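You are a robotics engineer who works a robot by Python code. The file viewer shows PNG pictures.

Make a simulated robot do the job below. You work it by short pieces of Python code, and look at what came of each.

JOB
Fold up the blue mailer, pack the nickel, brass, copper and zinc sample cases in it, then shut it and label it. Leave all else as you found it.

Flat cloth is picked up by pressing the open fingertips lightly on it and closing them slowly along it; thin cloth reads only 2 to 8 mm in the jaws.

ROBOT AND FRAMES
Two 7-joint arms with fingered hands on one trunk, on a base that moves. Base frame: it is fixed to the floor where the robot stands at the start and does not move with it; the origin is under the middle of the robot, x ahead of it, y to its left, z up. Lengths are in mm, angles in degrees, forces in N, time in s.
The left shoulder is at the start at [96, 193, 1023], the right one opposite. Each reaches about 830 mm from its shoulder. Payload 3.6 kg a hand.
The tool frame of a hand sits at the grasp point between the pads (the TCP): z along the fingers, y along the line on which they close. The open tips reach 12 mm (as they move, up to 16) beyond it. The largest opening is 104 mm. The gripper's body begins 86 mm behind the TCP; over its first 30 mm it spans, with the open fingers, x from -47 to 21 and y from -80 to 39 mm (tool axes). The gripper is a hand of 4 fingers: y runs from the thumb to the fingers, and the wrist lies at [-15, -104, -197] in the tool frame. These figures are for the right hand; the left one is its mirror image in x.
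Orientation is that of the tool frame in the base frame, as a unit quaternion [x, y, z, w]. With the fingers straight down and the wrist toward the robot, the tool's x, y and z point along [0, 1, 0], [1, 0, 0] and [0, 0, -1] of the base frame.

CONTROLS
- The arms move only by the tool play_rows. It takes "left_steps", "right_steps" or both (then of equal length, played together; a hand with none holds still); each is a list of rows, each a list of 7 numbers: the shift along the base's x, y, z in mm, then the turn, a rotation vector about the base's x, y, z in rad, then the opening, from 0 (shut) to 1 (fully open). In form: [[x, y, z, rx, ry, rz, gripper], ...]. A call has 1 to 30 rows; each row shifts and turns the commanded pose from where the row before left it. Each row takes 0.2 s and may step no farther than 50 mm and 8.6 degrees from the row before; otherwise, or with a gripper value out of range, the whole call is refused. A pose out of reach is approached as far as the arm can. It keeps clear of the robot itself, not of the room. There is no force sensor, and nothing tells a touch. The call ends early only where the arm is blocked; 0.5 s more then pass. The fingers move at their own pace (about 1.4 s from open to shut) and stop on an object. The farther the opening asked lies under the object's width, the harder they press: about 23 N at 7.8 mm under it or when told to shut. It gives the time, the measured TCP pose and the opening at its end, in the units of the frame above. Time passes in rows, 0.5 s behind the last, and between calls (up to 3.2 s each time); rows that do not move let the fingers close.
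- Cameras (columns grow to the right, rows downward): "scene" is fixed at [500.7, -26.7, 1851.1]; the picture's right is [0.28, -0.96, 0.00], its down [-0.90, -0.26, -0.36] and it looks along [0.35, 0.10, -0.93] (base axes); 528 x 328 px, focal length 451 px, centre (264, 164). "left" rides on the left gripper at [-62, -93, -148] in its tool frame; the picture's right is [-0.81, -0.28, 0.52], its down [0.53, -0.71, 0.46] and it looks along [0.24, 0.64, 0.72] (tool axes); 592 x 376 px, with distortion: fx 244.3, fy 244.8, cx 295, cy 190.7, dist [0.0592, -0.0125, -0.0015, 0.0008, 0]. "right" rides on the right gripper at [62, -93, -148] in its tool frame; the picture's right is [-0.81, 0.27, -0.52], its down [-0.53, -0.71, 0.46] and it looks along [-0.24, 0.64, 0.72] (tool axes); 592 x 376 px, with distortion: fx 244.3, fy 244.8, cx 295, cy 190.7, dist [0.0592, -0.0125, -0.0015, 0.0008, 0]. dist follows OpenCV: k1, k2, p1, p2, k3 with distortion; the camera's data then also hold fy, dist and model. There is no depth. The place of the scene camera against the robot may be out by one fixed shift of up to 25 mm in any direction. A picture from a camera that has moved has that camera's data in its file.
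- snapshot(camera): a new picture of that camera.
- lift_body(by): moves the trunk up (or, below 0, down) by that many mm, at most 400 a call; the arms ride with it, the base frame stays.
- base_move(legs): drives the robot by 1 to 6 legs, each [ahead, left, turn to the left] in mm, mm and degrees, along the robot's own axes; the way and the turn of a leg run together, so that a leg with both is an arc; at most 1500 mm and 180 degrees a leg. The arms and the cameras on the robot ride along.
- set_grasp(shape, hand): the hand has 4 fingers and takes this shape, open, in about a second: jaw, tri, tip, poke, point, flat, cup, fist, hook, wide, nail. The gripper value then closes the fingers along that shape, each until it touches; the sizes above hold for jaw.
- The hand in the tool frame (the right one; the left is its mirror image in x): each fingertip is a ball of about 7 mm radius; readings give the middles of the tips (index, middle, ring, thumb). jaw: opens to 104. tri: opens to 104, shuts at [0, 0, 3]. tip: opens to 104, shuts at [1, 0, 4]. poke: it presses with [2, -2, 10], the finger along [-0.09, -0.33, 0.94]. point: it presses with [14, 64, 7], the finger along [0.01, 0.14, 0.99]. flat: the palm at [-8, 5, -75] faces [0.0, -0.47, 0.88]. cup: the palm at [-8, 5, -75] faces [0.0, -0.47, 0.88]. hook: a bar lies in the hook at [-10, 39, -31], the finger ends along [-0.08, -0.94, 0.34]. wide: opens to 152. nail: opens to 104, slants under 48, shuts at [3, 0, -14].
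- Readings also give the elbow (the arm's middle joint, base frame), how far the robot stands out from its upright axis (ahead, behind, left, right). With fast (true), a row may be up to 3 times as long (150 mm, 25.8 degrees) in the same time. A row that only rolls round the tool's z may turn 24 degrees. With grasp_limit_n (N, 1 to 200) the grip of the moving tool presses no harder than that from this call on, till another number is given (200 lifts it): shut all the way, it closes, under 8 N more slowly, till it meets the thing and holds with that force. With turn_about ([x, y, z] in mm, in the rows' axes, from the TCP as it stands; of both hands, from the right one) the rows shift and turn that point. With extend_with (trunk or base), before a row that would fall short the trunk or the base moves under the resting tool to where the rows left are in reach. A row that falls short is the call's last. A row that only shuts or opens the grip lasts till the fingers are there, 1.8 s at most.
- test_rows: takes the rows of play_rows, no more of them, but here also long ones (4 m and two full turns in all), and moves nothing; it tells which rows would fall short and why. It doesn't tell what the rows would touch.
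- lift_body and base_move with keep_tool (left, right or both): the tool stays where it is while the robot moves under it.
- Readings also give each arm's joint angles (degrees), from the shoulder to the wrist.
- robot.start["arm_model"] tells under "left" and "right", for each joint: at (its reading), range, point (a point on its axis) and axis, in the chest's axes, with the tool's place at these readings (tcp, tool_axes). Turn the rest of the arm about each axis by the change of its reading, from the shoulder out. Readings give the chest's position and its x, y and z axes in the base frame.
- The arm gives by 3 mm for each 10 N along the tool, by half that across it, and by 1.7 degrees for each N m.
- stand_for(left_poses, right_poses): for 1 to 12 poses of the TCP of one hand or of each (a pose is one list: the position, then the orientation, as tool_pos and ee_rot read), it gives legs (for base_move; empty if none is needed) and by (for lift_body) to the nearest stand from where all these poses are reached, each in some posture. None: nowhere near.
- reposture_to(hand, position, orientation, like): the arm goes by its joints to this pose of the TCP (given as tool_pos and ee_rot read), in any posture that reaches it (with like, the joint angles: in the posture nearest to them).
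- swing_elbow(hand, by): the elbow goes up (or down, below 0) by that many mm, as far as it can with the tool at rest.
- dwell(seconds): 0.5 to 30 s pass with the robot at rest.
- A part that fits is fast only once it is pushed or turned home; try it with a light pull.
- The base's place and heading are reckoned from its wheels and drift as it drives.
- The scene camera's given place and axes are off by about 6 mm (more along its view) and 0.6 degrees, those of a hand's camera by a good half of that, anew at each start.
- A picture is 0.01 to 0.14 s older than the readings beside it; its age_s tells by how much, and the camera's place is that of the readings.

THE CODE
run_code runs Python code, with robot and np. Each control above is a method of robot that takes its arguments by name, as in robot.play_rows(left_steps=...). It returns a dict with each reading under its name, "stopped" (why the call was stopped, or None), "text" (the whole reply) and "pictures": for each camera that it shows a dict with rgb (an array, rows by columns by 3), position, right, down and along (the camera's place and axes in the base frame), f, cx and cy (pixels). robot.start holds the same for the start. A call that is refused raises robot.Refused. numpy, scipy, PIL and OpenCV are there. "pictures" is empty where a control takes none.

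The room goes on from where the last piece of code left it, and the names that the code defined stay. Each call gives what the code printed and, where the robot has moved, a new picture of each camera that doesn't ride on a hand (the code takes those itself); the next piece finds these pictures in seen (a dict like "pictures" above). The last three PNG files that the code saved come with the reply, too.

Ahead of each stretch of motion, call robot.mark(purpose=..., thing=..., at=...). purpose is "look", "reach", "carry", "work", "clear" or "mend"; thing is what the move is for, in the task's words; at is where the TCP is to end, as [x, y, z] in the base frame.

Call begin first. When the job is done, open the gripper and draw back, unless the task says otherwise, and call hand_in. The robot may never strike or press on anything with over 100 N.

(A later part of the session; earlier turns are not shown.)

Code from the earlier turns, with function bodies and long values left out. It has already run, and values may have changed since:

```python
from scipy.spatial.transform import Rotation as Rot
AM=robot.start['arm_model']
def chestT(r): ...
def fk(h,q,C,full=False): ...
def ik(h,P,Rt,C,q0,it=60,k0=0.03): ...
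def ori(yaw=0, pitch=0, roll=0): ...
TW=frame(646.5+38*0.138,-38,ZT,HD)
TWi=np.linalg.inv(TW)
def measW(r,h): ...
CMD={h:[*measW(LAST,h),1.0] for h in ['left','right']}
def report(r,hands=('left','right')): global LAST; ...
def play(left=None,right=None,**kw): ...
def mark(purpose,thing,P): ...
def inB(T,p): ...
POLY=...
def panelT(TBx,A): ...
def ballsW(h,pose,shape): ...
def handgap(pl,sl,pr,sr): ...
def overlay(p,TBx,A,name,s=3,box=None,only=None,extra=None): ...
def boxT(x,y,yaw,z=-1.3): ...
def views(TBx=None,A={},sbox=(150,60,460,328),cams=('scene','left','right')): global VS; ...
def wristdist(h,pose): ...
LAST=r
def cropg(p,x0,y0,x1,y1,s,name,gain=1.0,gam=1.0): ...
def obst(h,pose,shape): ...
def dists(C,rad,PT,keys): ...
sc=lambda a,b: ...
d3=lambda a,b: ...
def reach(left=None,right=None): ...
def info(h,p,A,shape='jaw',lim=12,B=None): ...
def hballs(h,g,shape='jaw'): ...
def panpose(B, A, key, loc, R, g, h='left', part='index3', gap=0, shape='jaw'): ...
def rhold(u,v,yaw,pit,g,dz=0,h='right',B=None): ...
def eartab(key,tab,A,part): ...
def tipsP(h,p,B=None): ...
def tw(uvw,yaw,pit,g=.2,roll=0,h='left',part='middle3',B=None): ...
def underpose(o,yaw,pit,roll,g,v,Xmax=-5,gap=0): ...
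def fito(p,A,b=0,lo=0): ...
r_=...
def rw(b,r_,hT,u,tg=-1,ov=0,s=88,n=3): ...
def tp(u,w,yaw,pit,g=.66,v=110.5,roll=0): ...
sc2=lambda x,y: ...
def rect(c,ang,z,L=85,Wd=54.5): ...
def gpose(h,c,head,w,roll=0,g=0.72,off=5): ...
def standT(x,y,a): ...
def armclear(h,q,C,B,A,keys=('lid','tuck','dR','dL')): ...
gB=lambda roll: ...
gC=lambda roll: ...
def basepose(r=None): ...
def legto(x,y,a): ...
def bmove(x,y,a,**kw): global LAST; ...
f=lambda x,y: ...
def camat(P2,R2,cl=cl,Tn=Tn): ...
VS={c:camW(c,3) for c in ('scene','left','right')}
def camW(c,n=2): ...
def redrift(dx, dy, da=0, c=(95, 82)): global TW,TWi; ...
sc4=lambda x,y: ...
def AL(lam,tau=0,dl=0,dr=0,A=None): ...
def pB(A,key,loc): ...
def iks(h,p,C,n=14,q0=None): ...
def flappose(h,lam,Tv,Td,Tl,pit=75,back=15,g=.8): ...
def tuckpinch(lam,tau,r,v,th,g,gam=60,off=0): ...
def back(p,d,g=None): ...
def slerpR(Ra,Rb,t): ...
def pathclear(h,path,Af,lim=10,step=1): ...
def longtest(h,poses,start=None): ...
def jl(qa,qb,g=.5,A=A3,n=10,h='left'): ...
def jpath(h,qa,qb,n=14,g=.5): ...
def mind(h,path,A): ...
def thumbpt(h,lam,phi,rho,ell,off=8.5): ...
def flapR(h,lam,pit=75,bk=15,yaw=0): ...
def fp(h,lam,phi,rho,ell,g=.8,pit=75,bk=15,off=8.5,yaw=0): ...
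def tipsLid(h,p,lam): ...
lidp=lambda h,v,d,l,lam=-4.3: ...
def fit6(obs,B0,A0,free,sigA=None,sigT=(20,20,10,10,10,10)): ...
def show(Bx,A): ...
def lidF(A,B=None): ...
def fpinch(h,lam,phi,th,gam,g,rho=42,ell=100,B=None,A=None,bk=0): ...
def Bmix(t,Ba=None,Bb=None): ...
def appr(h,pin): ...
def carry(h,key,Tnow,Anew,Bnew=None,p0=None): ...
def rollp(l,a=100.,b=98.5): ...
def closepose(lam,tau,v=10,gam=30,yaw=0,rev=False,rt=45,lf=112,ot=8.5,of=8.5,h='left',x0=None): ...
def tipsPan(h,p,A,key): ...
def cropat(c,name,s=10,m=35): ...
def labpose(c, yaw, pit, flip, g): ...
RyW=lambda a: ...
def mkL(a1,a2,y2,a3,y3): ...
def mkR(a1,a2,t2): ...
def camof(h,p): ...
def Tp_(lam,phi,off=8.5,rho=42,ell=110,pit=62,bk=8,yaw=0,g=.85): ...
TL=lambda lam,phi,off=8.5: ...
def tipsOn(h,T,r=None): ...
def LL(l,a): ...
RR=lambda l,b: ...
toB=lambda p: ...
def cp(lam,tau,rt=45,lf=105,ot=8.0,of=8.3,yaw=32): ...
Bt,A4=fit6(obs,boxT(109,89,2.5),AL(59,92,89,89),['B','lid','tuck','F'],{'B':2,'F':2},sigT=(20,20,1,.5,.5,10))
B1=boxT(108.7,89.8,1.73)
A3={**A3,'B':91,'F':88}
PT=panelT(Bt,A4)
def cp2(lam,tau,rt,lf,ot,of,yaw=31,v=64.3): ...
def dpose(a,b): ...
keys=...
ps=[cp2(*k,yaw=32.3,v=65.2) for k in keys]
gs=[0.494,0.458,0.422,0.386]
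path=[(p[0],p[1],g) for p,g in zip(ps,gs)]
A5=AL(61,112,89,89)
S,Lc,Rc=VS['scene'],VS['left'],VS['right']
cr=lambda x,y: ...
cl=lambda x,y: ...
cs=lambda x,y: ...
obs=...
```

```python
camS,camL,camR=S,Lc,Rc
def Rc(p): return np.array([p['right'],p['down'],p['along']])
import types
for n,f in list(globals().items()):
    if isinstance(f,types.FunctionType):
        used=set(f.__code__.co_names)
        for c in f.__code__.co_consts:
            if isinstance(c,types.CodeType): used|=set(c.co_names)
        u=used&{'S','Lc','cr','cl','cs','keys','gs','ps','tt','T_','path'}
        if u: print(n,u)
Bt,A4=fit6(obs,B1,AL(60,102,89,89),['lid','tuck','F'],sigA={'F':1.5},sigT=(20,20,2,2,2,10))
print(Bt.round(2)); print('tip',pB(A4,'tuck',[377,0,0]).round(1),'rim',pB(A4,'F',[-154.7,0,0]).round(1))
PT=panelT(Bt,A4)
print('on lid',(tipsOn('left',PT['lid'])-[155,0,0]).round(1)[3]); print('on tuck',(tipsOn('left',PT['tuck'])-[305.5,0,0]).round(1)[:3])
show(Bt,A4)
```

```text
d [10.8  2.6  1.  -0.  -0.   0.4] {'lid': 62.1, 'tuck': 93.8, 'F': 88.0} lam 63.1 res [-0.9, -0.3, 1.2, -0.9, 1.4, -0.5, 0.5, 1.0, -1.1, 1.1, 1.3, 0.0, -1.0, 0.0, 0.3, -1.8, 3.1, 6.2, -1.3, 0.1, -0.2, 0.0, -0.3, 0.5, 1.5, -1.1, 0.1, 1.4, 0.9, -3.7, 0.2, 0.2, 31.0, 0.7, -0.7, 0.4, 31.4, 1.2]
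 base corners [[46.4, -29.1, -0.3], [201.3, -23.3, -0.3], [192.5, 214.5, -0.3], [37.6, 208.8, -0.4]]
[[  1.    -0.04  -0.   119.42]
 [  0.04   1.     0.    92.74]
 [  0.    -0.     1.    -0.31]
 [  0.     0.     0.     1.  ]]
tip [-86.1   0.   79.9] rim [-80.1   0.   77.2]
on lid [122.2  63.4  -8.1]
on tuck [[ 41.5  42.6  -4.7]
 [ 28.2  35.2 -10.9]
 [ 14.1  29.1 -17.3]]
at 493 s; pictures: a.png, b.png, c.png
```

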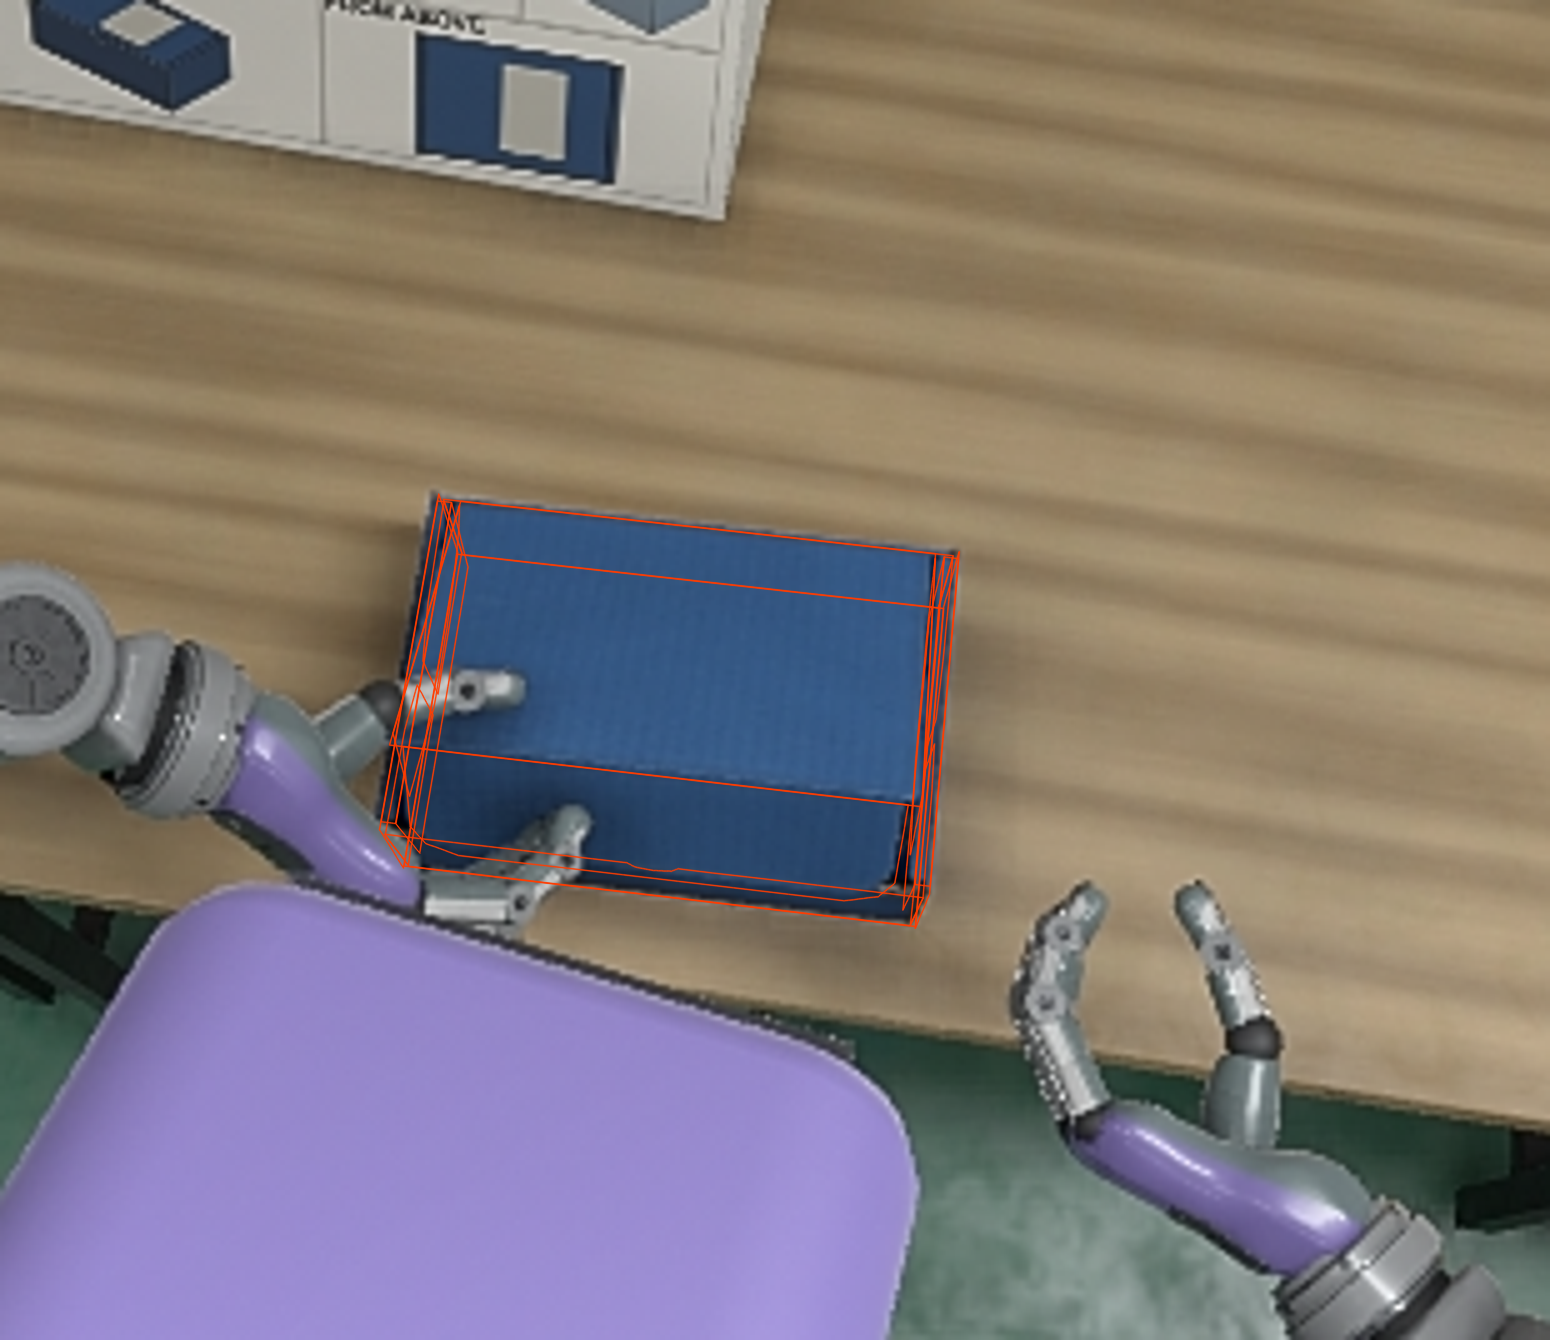

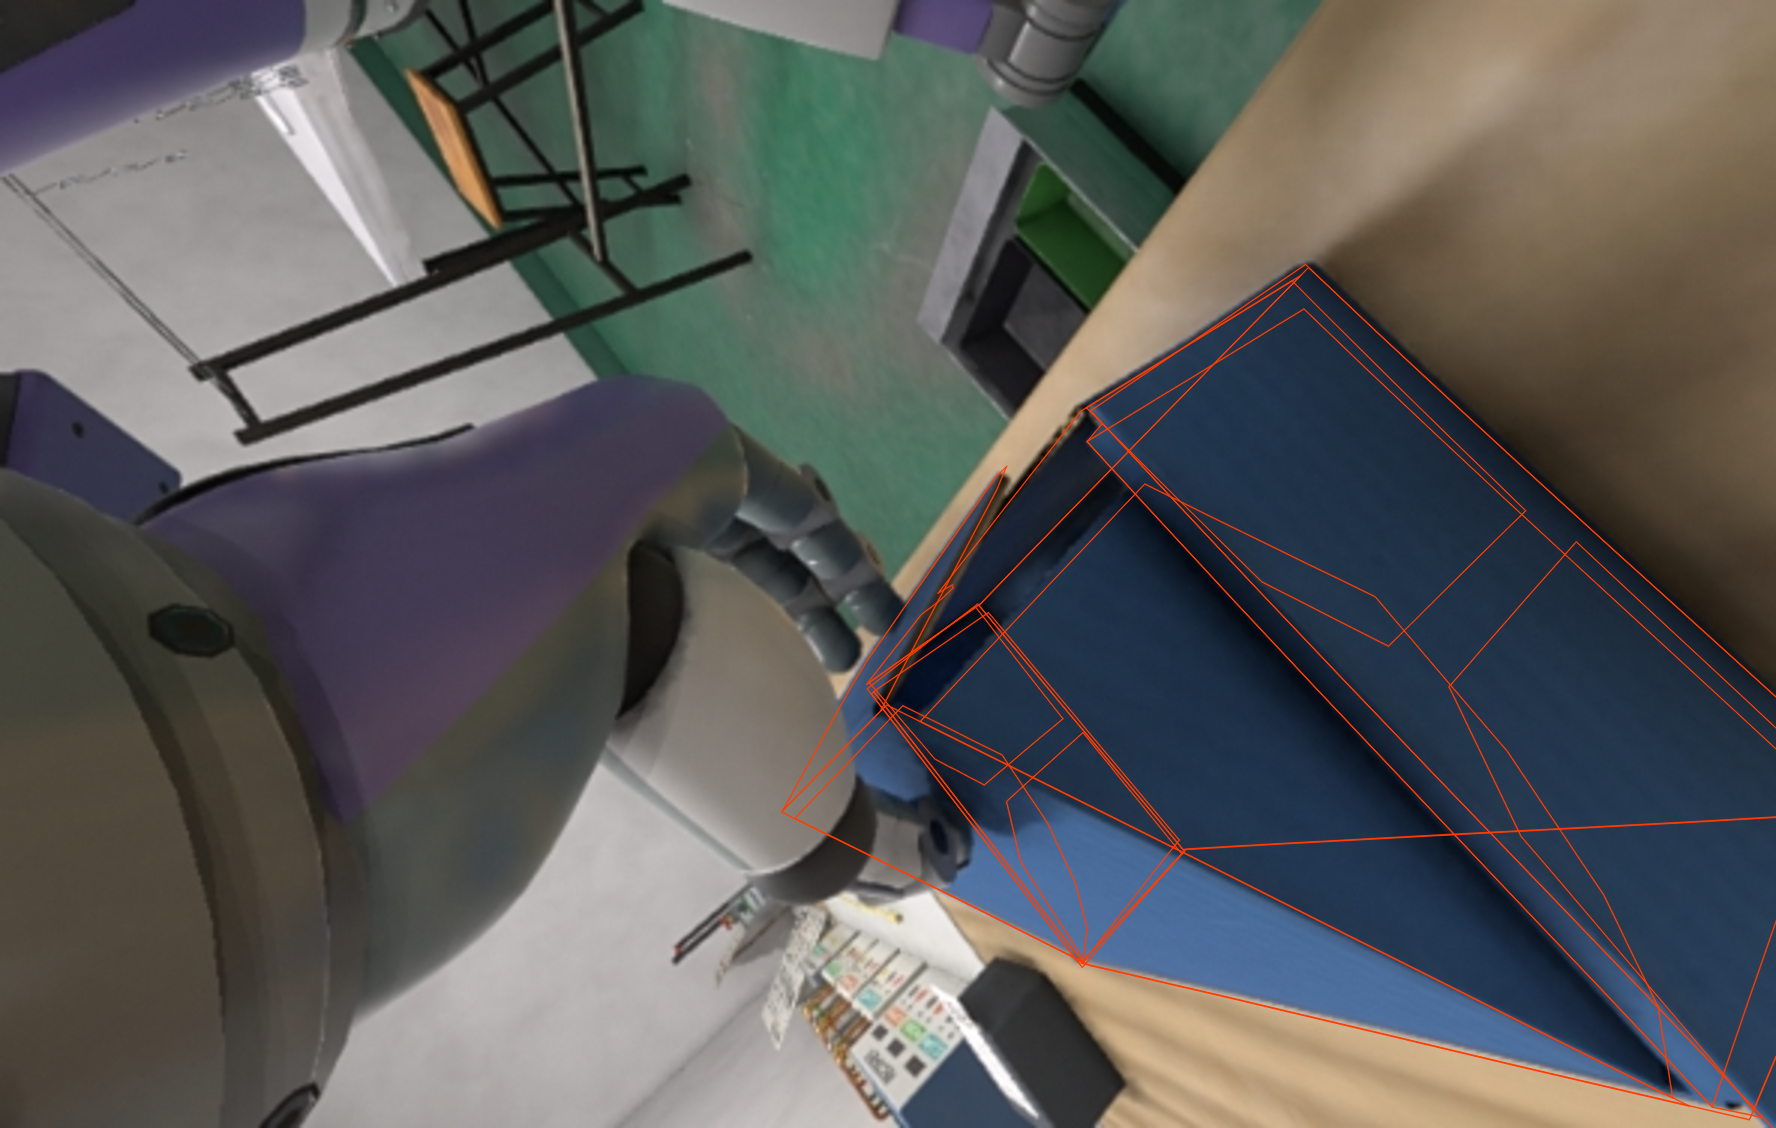

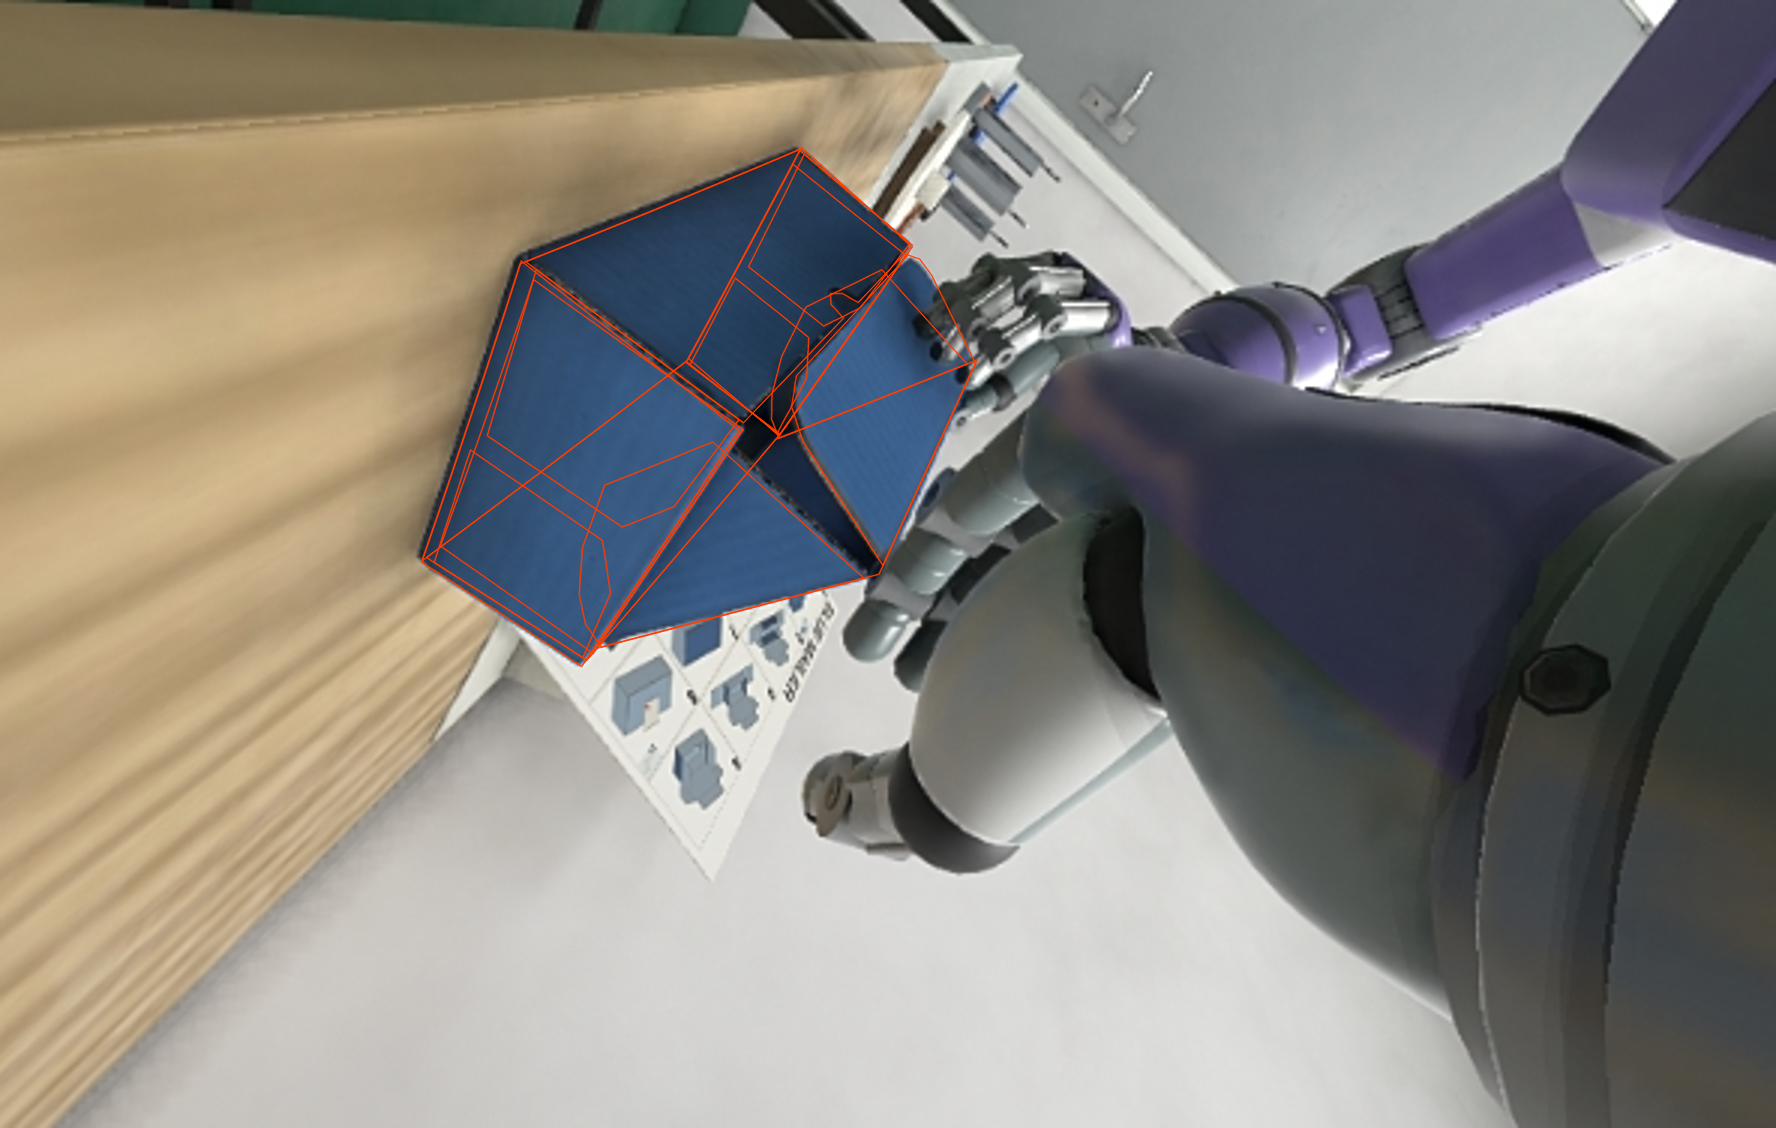

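```python
import linecache,re
ks=sorted([k for k in linecache.cache if re.match(r'code\d+$',k)],key=lambda s:int(s[4:]))
print(len(ks),ks[:3],ks[-3:])
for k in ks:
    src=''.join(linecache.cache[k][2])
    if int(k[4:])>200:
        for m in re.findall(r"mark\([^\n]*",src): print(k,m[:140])
```

```text
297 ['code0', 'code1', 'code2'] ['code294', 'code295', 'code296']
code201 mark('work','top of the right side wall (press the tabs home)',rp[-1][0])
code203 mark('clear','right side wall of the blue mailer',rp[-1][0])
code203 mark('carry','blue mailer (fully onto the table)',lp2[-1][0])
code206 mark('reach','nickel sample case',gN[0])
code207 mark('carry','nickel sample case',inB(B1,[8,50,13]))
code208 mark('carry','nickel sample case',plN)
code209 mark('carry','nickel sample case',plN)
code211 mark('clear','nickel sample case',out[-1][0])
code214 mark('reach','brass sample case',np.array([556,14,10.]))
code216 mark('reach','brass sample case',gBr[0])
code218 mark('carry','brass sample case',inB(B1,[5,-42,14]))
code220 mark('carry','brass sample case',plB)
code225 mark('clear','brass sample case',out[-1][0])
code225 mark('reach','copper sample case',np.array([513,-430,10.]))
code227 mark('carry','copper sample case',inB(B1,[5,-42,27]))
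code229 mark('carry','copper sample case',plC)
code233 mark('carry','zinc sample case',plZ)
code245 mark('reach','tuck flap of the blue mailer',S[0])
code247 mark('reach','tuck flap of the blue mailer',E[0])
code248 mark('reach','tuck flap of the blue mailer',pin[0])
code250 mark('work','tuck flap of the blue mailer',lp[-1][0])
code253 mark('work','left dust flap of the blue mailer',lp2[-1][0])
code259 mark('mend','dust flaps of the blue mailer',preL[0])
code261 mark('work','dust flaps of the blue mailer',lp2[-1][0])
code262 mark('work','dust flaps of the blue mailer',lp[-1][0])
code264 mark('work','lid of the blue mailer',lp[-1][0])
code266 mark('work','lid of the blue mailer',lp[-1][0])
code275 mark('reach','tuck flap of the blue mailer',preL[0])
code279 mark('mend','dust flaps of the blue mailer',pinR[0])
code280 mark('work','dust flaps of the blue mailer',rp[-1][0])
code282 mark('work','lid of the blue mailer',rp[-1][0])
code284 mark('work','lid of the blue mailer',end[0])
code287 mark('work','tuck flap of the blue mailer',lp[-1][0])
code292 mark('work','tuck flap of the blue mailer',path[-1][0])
at 493 s; pictures: none, as the robot has not moved
```

```python
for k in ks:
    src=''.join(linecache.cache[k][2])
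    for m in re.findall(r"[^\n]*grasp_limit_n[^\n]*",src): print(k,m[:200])
obs=[(camR,'base',[-79,-120.5,-1.5],d3(516,258)),(camR,'base',[-79,118,-1.5],d3(795,147)),(camR,'F',[-154.7,117,-1],cr(830,215)),(camR,'F',[-154.7,-117,0],cr(270,800)),(camR,'base',[77.5,-120.5,-1.5],d3(419,557)),(camR,'oR',[77.5,-196.5,0],d3(578,665)),
(camR,'tuck',[377,-83,-1.5],cr(475,645)),(camR,'tuck',[377,83,-1.5],cr(832,262)),(camR,'dR',[299,-108.5,0],cr(692,1325)),
(camL,'tuck',[305.5,103,0],cl(235,1270)),(camL,'F',[-154.7,116.5,0],cl(905,265)),(camL,'base',[-77.5,120.5,-1.5],d3(1312,263)),(camL,'dL',[299,108.5,0],cl(365,1290)),(camL,'tuck',[375,91,0],cl(645,490)),
(camS,'oL',[77.5,196.5,-1.5],cs(468,88)),(camS,'oR',[77.5,-196.5,-1.5],sc(807,550)),(camS,'lid',[305.5,108.5,-1.5],cs(385,580)),(camS,'lid',[305.5,-108.5,-1.5],sc(765,798))]
Bt,A4=fit6(obs,B1,AL(60,102,89,89),['lid','tuck','F','B'],sigA={'F':1.5,'B':1.5},sigT=(20,20,1,1,1,10))
print(Bt.round(2)); print('tip',pB(A4,'tuck',[377,0,0]).round(1),'rim',pB(A4,'F',[-154.7,0,0]).round(1))
PT=panelT(Bt,A4)
print('on lid',(tipsOn('left',PT['lid'])-[155,0,0]).round(1)[3]); print('on tuck',(tipsOn('left',PT['tuck'])-[305.5,0,0]).round(1)[:3])
r_=robot.snapshot('left'); print(r_['text'][:1200])
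```

```text
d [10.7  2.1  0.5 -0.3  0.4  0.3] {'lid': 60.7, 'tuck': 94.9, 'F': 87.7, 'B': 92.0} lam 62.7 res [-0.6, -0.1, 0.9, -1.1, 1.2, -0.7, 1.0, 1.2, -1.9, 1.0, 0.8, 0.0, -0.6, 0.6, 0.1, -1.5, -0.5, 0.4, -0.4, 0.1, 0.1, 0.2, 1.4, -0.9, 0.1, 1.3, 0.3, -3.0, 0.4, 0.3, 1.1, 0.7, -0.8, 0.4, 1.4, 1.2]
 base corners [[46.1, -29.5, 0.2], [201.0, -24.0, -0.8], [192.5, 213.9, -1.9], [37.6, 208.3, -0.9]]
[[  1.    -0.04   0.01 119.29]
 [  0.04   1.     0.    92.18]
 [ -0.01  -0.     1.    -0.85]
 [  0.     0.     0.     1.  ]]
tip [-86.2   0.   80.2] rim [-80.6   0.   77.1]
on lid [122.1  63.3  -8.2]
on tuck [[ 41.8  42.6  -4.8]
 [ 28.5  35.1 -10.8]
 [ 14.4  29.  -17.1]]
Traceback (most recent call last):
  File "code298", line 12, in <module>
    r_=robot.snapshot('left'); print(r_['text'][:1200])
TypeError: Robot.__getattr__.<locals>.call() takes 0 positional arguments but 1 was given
at 493 s; pictures: none, as the robot has not moved
```

```python
B1=boxT(119.3,92.2,2.05,-1.0); A3={**A3,'B':92,'F':87.7}; A5=AL(62.7,95,89,89)
ub,vb,up=B1[:3,0],B1[:3,1],B1[:3,2]
def bs(u,v,w,yaw=84,pit=10,roll=0,g=.26): return tw((u,v,w),yaw,pit,g,roll,h='right',part='index3')
for yaw,pit,roll in [(84,0,0),(84,15,0),(84,15,15),(84,15,-15),(70,20,0),(70,20,-15),(60,30,-15)]:
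    p=bs(84.5,48,60,yaw,pit,roll)
    print(yaw,pit,roll,info('right',p,A5),tipsP('right',p).round(0).tolist(),handgap(CMD['left'],'jaw',p,'jaw'))
    print('   ',longtest('right',[(np.array([150,-90,170.]),slerpR(CMD['right'][1],p[1],.5),.26),p]).split('\n')[0])
```

```text
84 0 0 P[207. 123.  63.] g0.26 wr[214.  18. 260.] wd536 {'B': (-5.0, 'th2', 'out'), 'lid': (-4.4, 'th2', 'out')} {} [[85.0, 48.0, 60.0], [101.0, 46.0, 60.0], [118.0, 46.0, 64.0], [86.0, 7.0, 61.0]] (91.1, 'th3', 'palm')
    right hand would fall short: row 2 (row 2: joint 1, 2 at its end (1 is at the shoulder); short by 66.0 mm and 13.0 degrees; another posture of the arm reaches the last pose; with extend_with the robot looks for a place from which the rows are in reach)
84 15 0 P[207. 122.  58.] g0.26 wr[211. -30. 221.] wd534 {'B': (-7.1, 'th2', 'out'), 'lid': (-6.9, 'th2', 'out')} {} [[85.0, 48.0, 60.0], [101.0, 46.0, 60.0], [117.0, 45.0, 64.0], [86.0, 8.0, 51.0]] (94.6, 'th3', 'index1')
    right hand would fall short: row 2 (row 2: joint 2, 7 at its end (1 is at the shoulder); short by 163.0 mm and 30.0 degrees; another posture of the arm reaches the last pose; with extend_with the robot looks for a place from which the rows are in reach)
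84 15 15 P[206. 122.  56.] g0.26 wr[252. -33. 210.] wd576 {'B': (-5.0, 'th2', 'out'), 'lid': (-2.0, 'th2', 'out')} {} [[85.0, 48.0, 60.0], [101.0, 47.0, 56.0], [117.0, 45.0, 55.0], [84.0, 9.0, 49.0]] (112.5, 'th3', 'index1')
    right hand would fall short: row 2 (row 2: joint 2, 7 at its end (1 is at the shoulder); short by 218.0 mm and 48.0 degrees; another posture of the arm reaches the last pose; with extend_with the robot looks for a place from which the rows are in reach)
84 15 -15 P[207. 122.  59.] g0.26 wr[169. -27. 221.] wd495 {'B': (-10.2, 'th2', 'out'), 'lid': (-10.8, 'th2', 'out')} {} [[85.0, 48.0, 60.0], [101.0, 47.0, 64.0], [115.0, 45.0, 73.0], [89.0, 8.0, 52.0]] (73.8, 'th3', 'palm')
    right hand would fall short: row 2 (row 2: joint 2, 7 at its end (1 is at the shoulder); short by 87.0 mm and 14.0 degrees; another posture of the arm reaches the last pose; with extend_with the robot looks for a place from which the rows are in reach)
70 20 0 P[201. 122.  56.] g0.26 wr[165. -40. 205.] wd495 {'B': (-8.5, 'th3', 'in'), 'lid': (-12.3, 'th1', 'in')} {} [[85.0, 48.0, 60.0], [100.0, 42.0, 60.0], [116.0, 36.0, 64.0], [77.0, 10.0, 47.0]] (87.9, 'th3', 'palm')
    right hand would fall short: row 2 (row 2: joint 2, 7 at its end (1 is at the shoulder); short by 92.0 mm and 18.0 degrees; another posture of the arm reaches the last pose; with extend_with the robot looks for a place from which the rows are in reach)
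70 20 -15 P[202. 122.  57.] g0.26 wr[128. -28. 206.] wd463 {'B': (-8.7, 'th3', 'out'), 'lid': (-12.0, 'cam', 'out'), 'tuck': (-9.2, 'cam', 'in'), 'dR': (6.7, 'cam', 'in')} {} [[85.0, 48.0, 60.0], [100.0, 43.0, 64.0], [113.0, 37.0, 73.0], [80.0, 9.0, 49.0]] (66.3, 'th3', 'palm')
    right hand would fall short: row 2 (row 2: joint 2 at its end (1 is at the shoulder); short by 31.0 mm and 5.0 degrees; another posture of the arm reaches the last pose; with extend_with the robot looks for a place from which the rows are in reach)
60 30 -15 P[200. 122.  54.] g0.26 wr[ 97. -37. 172.] wd448 {'B': (-8.0, 'th3', 'out'), 'lid': (-18.2, 'thball', 'in'), 'tuck': (-19.0, 'cam', 'out'), 'dR': (-9.5, 'wrist', 'out')} {} [[85.0, 48.0, 60.0], [99.0, 40.0, 64.0], [111.0, 32.0, 73.0], [76.0, 12.0, 43.0]] (61.8, 'th3', 'palm')
    right hand would fall short: row 2 (row 2: joint 1, 2 at its end (1 is at the shoulder); short by 22.0 mm and 3.0 degrees; another posture of the arm reaches the last pose; with extend_with the robot looks for a place from which the rows are in reach)
at 493 s; pictures: scene
```

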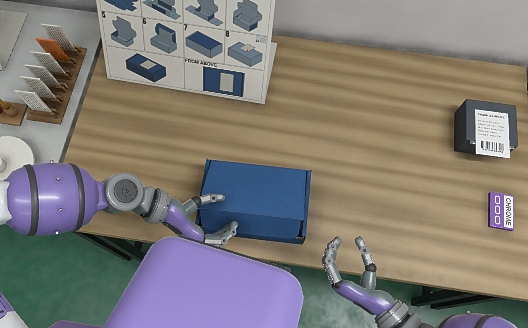

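```python
print(AM['right']['range'])
C=TWi@chestT(LAST); qR=np.array(LAST['right_joint angles']); print(qR)
def stoppose(yaw,pit,roll,g=.26,v=35,wlow=55,A=A5):
    R=B1[:3,:3]@ori(yaw,pit,roll); P=inB(B1,[130,v,70]); PT=panelT(B1,A)
    Cc,rad,nm=ballsW('right',(P,R,g),'jaw'); P=P+up*(wlow-(Cc[:,2]-rad).min())
    for it in range(90):
        Cc,rad,nm=ballsW('right',(P,R,g),'jaw'); D=dists(Cc,rad,PT,('B','lid','tuck','oR','sR','dR')); k=min(D,key=lambda k:D[k].min()); j=D[k].argmin()
        if D[k][j]<0.3: break
        P=P-ub*min(D[k][j]*.9,10)
    cB=(Cc[j]-B1[:3,3])@B1[:3,:3]; P=P+vb*(v-cB[1]); cB[1]=v
    return (P,R,g),k,str(nm[j]),cB.round(0)
for yaw in (30,45,60,75,90,105):
  for pit in (-30,-15,0):
    for roll in (-20,0,20):
        p,k,n_,cB=stoppose(yaw,pit,roll)
        q,e,m=ik('right',p[0],p[1],C,qR,it=120)
        if e[0]<2 and e[1]<1: print(yaw,pit,roll,k,n_,cB,'q',q.round(0),'m',round(float(m)),'gap',handgap(CMD['left'],'jaw',p,'jaw'),'wd',wristdist('right',p))
```

```text
[[-66.0, 170.0], [-23.0, 147.0], [-147.0, 147.0], [2.0, 144.0], [-164.0, 164.0], [-115.0, 115.0], [-172.0, 172.0]]
[-35.2 120.7  -9.  132.9 -97.1 -66.5  60.6]
at 493 s; pictures: none, as the robot has not moved
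```

```python
p_,R_=fk('right',qR,C); print(p_,measW(LAST,'right')[0])
for yaw,pit,roll in [(45,-15,0),(60,0,0),(75,0,0),(90,0,0),(90,15,0),(100,15,0),(100,15,15)]:
    p,k,n_,cB=stoppose(yaw,pit,roll)
    q,e,m=ik('right',p[0],p[1],C,qR,it=120)
    print(yaw,pit,roll,k,n_,cB,p[0].round(0),'q',q.round(0),np.round(e),'gap',handgap(CMD['left'],'jaw',p,'jaw'),'wd',wristdist('right',p))
    for q,m,el in iks('right',p,C,n=20)[:6]: print('      ',q.round(0),round(m),el.round(0))
```

```text
[  31.21 -108.75  146.76] [  31.92 -108.37  145.92]
45 -15 0 B th3 [84. 35. 82.] [219. 147.  71.] q [-66. 147.  81.  77.  80. -58.  21.] [198.  20.] gap (81.9, 'th2', 'cam') wd 539
       [ 99.   7. -76.  64.  66. -70.   8.] 30 [   6. -119.  289.]
       [ 82.  -3. -43.  64.  37. -86.  -5.] 20 [-25. -75. 221.]
       [  81.   -5.  -39.   64. -147.   88.  172.] 0 [-30. -66. 215.]
60 0 0 B th2 [86. 35. 82.] [223. 159.  66.] q [-44. 147.  32.  88.  -1.   3. 122.] [221.  31.] gap (77.7, 'th3', 'cam') wd 522
       [ 88.  12. -64.  71.  65. -61. -13.] 35 [ -14. -147.  243.]
       [ 75.   0. -36.  71.  44. -77. -25.] 23 [-46. -94. 188.]
       [ 128.    5. -135.   71.  -41.   19.  153.] 12 [  18. -114.  420.]
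       [  81.    7.  -50.   71. -125.   69.  162.] 10 [ -30. -125.  212.]
75 0 0 B th2 [86. 35. 82.] [214. 163.  66.] q [-66. 147.  76.  74. -73.  40. 151.] [171.  17.] gap (92.7, 'th3', 'cam') wd 539
       [100.  13. -84.  65.  93. -53. -33.] 36 [   6. -149.  295.]
       [ 90.  10. -64.  65.  77. -64. -34.] 33 [  -9. -136.  251.]
       [  87.    8.  -58.   65. -108.   67.  145.] 27 [ -14. -129.  239.]
       [104.  13. -90.  65. -81.  49. 147.] 25 [   9. -150.  310.]
       [ 79.   1. -40.  65.  56. -78. -40.] 24 [-33. -96. 207.]
90 0 0 B index2 [84. 35. 77.] [210.  99.  66.] q [-66. 147.  74.  68. -53.  50. 118.] [124.  13.] gap (98.0, 'th3', 'index1') wd 545
       [ 113.   17. -107.   62.  -50.   51.  115.] 40 [  11. -176.  350.]
       [ 94.  17. -69.  62. -86.  69. 123.] 40 [  -7. -173.  269.]
       [ 88.  14. -58.  62.  85. -75. -57.] 37 [ -14. -162.  247.]
       [  85.   12.  -49.   62. -103.   80.  122.] 35 [ -20. -150.  233.]
       [ 79.   5. -33.  62.  63. -88. -61.] 27 [ -31. -122.  209.]
90 15 0 B th2 [87. 35. 78.] [207. 167.  71.] q [-66. 147.  71.  67. -31.  40. 102.] [161.  16.] gap (87.5, 'th2', 'palm') wd 554
       [ 91.  12. -67.  57. 105. -60. -65.] 35 [ -10. -149.  253.]
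       [ 82.   7. -47.  57.  87. -71. -64.] 30 [ -25. -126.  220.]
100 15 0 B index3 [84. 35. 79.] [212. 109.  71.] q [ -39.  147.    6.   84. -123.  -46.  172.] [259.  39.] gap (98.5, 'th3', 'index1') wd 575
       [102.  15. -91.  46. -43.  67.  92.] 38 [   6. -160.  302.]
       [ 93.  13. -65.  46. -69.  75.  98.] 36 [  -5. -152.  265.]
       [ 91.  12. -59.  46. 106. -77. -81.] 35 [  -7. -148.  258.]
100 15 15 B index3 [83. 35. 75.] [211. 111.  71.] q [-66. 147.  69.  44. -21.  72.  95.] [208.  22.] gap (109.0, 'th3', 'index1') wd 617
at 493 s; pictures: none, as the robot has not moved
```

```python
def simpath(h,qa,qb,A,n=20,g=.26,verbose=False):
    path=jpath(h,qa,qb,n,g); md=mind(h,path,A); gap=min(handgap(CMD['left'],'jaw',p,'jaw')[0] for p in path)
    P=np.array([p[0] for p in path]); a,b=P[0],P[-1]; d=(b-a)/np.linalg.norm(b-a); dev=np.linalg.norm((P-a)-np.outer(np.clip((P-a)@d,0,np.linalg.norm(b-a)),d),axis=1).max()
    low=min((ballsW(h,p,'jaw')[0][:,2]-ballsW(h,p,'jaw')[1]).min() for p in path); ob=[obst(h,p,'jaw') for p in path]; ob=[o for o in ob if o]
    L=np.linalg.norm(np.diff(P,axis=0),axis=1).sum()
    if verbose: print(P[::2].round(0).tolist())
    return f"box{md:.0f} gap{gap:.0f} dev{dev:.0f} zmin{P[:,2].min():.0f} low{low:.0f} len{L:.0f} {ob[:1]}"
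for P,yaw,pit in [((200,-110,170),90,0),((200,-130,200),75,10),((170,-150,200),60,20),((220,-100,200),90,10),((150,-200,220),60,20)]:
    p=(np.array(P,float),ori(yaw,pit),.26); print(P,yaw,pit,wristdist('right',p))
    for q,m,el in iks('right',p,C,n=24)[:7]: print('      ',q.round(0),round(m),el.round(0),simpath('right',qR,q,A5))
```

```text
(200, -110, 170) 90 0 519
       [118.  46. -95.  72. -53.  72. 109.] 43 [ -57. -314.  383.] box65 gap175 dev260 zmin-8 low-21 len637 []
       [105.  45. -73.  72. 113. -80. -66.] 35 [ -57. -310.  341.] box65 gap175 dev454 zmin-5 low-31 len1132 []
       [ 99.  43. -61.  72. -74.  86. 116.] 29 [ -56. -303.  318.] box65 gap175 dev245 zmin23 low9 len574 []
       [ 91.  38. -45.  72.  95. -94. -63.] 21 [ -54. -287.  287.] box65 gap175 dev457 zmin21 low-3 len1136 []
       [-43. 139.  51.  72. -28.  62.  96.] 8 [ -51. -295.  448.] box50 gap175 dev155 zmin38 low16 len394 []
       [134. -18. 124.  72.  89.  97.  42.] 5 [  3. -39. 456.] box65 gap175 dev721 zmin71 low42 len2257 []
       [ 131.  -19.  118.   72.  -86. -100. -138.] 4 [  4. -31. 443.] box65 gap175 dev677 zmin58 low29 len2104 []
(200, -130, 200) 75 10 498
       [113.  56. -85.  80. -53.  64. 119.] 51 [ -97. -352.  370.] box65 gap175 dev240 zmin45 low33 len565 []
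       [ 96.  53. -57.  80. -68.  74. 125.] 41 [ -95. -343.  321.] box65 gap175 dev224 zmin67 low54 len517 []
       [ 96.  53. -57.  80. 112. -74. -55.] 41 [ -95. -343.  320.] box65 gap175 dev437 zmin33 low9 len1065 []
       [ 82.  43. -30.  80.  96. -88. -51.] 27 [ -85. -312.  266.] box65 gap175 dev438 zmin53 low30 len1072 []
       [-51. 125.  70.  80. 142. -57. -69.] 15 [ -96. -349.  413.] box65 gap175 dev278 zmin78 low50 len668 []
       [-32. 134.  37.  80.  -9.  51.  93.] 13 [ -86. -322.  478.] box59 gap175 dev174 zmin44 low24 len413 []
       [139. -13. 126.  80.  96.  98.  46.] 10 [  1. -64. 481.] box65 gap175 dev737 zmin77 low50 len2358 []
(170, -150, 200) 60 20 439
       [117.  72. -96.  98. -45.  42. 123.] 46 [-171. -397.  378.] box65 gap175 dev199 zmin87 low73 len464 []
       [ 73.  65. -38.  98. 111. -58. -44.] 46 [-172. -384.  295.] box65 gap175 dev362 zmin63 low42 len871 []
       [ 60.  50. -12.  98.  95. -75. -40.] 40 [-158. -345.  226.] box65 gap175 dev361 zmin76 low57 len887 []
       [ 82.  69. -51.  98. -63.  53. 133.] 39 [-173. -391.  318.] box65 gap175 dev162 zmin108 low74 len385 []
       [ 98.  72. -72.  98. 125. -47. -51.] 39 [-173. -396.  348.] box65 gap175 dev380 zmin40 low19 len910 []
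       [ 59.  43.  -4.  98. -91.  82. 140.] 32 [-148. -321.  202.] box65 gap175 dev126 zmin127 low74 len333 []
       [-17. 126.  17.  98.  14.  34.  78.] 21 [-142. -356.  498.] box65 gap175 dev171 zmin49 low30 len384 []
(220, -100, 200) 90 10 543
       [116.  43. -89.  62. -46.  76. 103.] 39 [ -47. -302.  377.] box65 gap175 dev295 zmin-12 low-25 len719 []
       [105.  42. -67.  62. -60.  84. 109.] 31 [ -46. -296.  339.] box65 gap175 dev287 zmin15 low1 len673 []
       [104.  41. -65.  62. 118. -84. -71.] 31 [ -46. -295.  336.] box65 gap175 dev478 zmin-8 low-34 len1229 []
       [ 97.  38. -48.  62. 107. -91. -68.] 24 [ -43. -282.  308.] box65 gap175 dev479 zmin10 low-16 len1228 []
       [134. -11. 126.  62.  93. 103.  47.] 12 [  9. -74. 456.] box65 gap175 dev741 zmin63 low30 len2377 []
       [-58. 137.  79.  62. 143. -73. -81.] 8 [ -47. -301.  398.] box65 gap175 dev310 zmin100 low69 len741 []
       [-45. 142.  52.  62. -15.  68.  88.] 5 [ -42. -285.  443.] box54 gap175 dev197 zmin32 low10 len467 []
(150, -200, 220) 60 20 445
       [113.  78. -88.  96. -44.  51. 119.] 48 [-203. -408.  376.] box65 gap175 dev179 zmin104 low74 len445 []
       [ 61.  64. -17.  96. -70.  70. 133.] 39 [-192. -386.  277.] box65 gap175 dev120 zmin124 low74 len341 []
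       [-13. 112.  23.  96. -11.  42.  96.] 35 [-191. -393.  462.] box64 gap175 dev148 zmin67 low49 len360 []
       [ 57.  54.  -3.  96. 100. -81. -44.] 34 [-176. -359.  234.] box65 gap175 dev328 zmin102 low74 len880 []
       [ -7. 125.   4.  96.  16.  43.  75.] 22 [-170. -363.  515.] box65 gap175 dev183 zmin46 low26 len420 []
       [-37. 103.  57.  96. 147. -47. -68.] 17 [-201. -406.  408.] box65 gap175 dev253 zmin56 low30 len650 []
       [146.  -2. 127.  96.  96. 100.  37.] 15 [ -12. -120.  518.] box65 gap175 dev744 zmin93 low69 len2395 []
at 493 s; pictures: none, as the robot has not moved
```

```python
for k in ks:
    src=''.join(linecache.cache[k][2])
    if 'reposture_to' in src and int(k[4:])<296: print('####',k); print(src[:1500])
p=(np.array([170,-150,200.]),ori(60,20),.26)
for q0 in ([59,43,-4,98,-91,82,140],[68,58,-25,98,-75,65,135]):
    q,e,m=ik('right',p[0],p[1],C,q0,it=30,k0=0); print(q.round(0),m,simpath('right',qR,q,A5,verbose=True))
```

```text
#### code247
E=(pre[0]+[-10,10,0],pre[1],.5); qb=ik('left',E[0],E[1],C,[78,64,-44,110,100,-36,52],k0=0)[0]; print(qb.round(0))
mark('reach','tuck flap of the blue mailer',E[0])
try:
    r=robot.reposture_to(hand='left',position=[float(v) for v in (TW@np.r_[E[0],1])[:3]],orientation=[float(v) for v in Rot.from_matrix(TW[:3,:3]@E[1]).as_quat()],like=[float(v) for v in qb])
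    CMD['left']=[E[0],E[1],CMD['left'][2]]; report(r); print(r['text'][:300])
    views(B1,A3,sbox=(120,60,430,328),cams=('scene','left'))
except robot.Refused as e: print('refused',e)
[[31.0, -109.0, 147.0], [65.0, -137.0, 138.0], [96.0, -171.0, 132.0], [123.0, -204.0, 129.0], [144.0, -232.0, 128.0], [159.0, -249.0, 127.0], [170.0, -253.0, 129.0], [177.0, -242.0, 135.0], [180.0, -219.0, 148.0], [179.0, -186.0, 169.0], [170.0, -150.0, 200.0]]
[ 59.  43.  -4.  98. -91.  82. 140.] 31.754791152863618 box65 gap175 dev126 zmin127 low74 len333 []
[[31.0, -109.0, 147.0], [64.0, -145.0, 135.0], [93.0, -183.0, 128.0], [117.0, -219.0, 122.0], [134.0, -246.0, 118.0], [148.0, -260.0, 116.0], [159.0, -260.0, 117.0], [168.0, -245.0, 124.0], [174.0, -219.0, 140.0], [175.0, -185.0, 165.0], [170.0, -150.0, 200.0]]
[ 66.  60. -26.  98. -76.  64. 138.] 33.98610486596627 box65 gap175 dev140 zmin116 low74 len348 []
at 493 s; pictures: none, as the robot has not moved
```

```python
E=(np.array([170,-150,200.]),ori(60,20),.26); qb=[62,54,-16,98,-81,71,138]
mark('reach','back wall of the blue mailer (to steady it)',inB(B1,[90,25,62]))
try:
    r=robot.reposture_to(hand='right',position=[float(v) for v in (TW@np.r_[E[0],1])[:3]],orientation=[float(v) for v in Rot.from_matrix(TW[:3,:3]@E[1]).as_quat()],like=[float(v) for v in qb])
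    CMD['right']=[E[0],E[1],CMD['right'][2]]; report(r); print(r['text'][:300])
    views(B1,A5,sbox=(120,60,430,328))
except robot.Refused as e: print('refused',e)
```

```text
t 496.6 stopped: None chest [334.0, 1.3, 1194.0]
left W [ 62.63 145.11 128.92] err [ 0.49 -0.62  1.35] [-0.26  0.02 -0.4 ] w 39.3 q [-41.9, 126.1, 40.3, 121.6, -22.9, 23.2, -5.0] 
   tips [[-5.6, 26.3, 3.6], [11.4, 26.6, 2.7], [26.7, 23.6, 0.0], [0.6, -26.9, 3.1]]
right W [ 170.54 -149.18  200.02] err [0.54 0.82 0.02] [-0.13  0.16  0.27] w 27.3 q [62.2, 54.8, -18.1, 97.5, -80.3, 69.9, 139.0] 
   tips [[6.0, 20.1, 4.2], [-11.5, 21.5, 4.1], [-28.4, 20.9, 0.4], [0.2, -21.1, 2.6]]
clock: 496.6
left_tool_pos: [694.8, 111.9, 931.7]
left_ee_rot: [0.691, -0.492, 0.525, 0.069]
left_gripper_width: 39.3
left_shape: jaw
left_fingertips: [[-5.6, 26.3, 3.6], [11.4, 26.6, 2.7], [26.7, 23.6, 0.0], [0.6, -26.9, 3.1]]
left_joint angles: [-41.9, 126.1, 40.3, 121.6, -22.9, 23.2, -5.0]
left_e
at 497 s; pictures: scene, a.png, b.png, c.png
```

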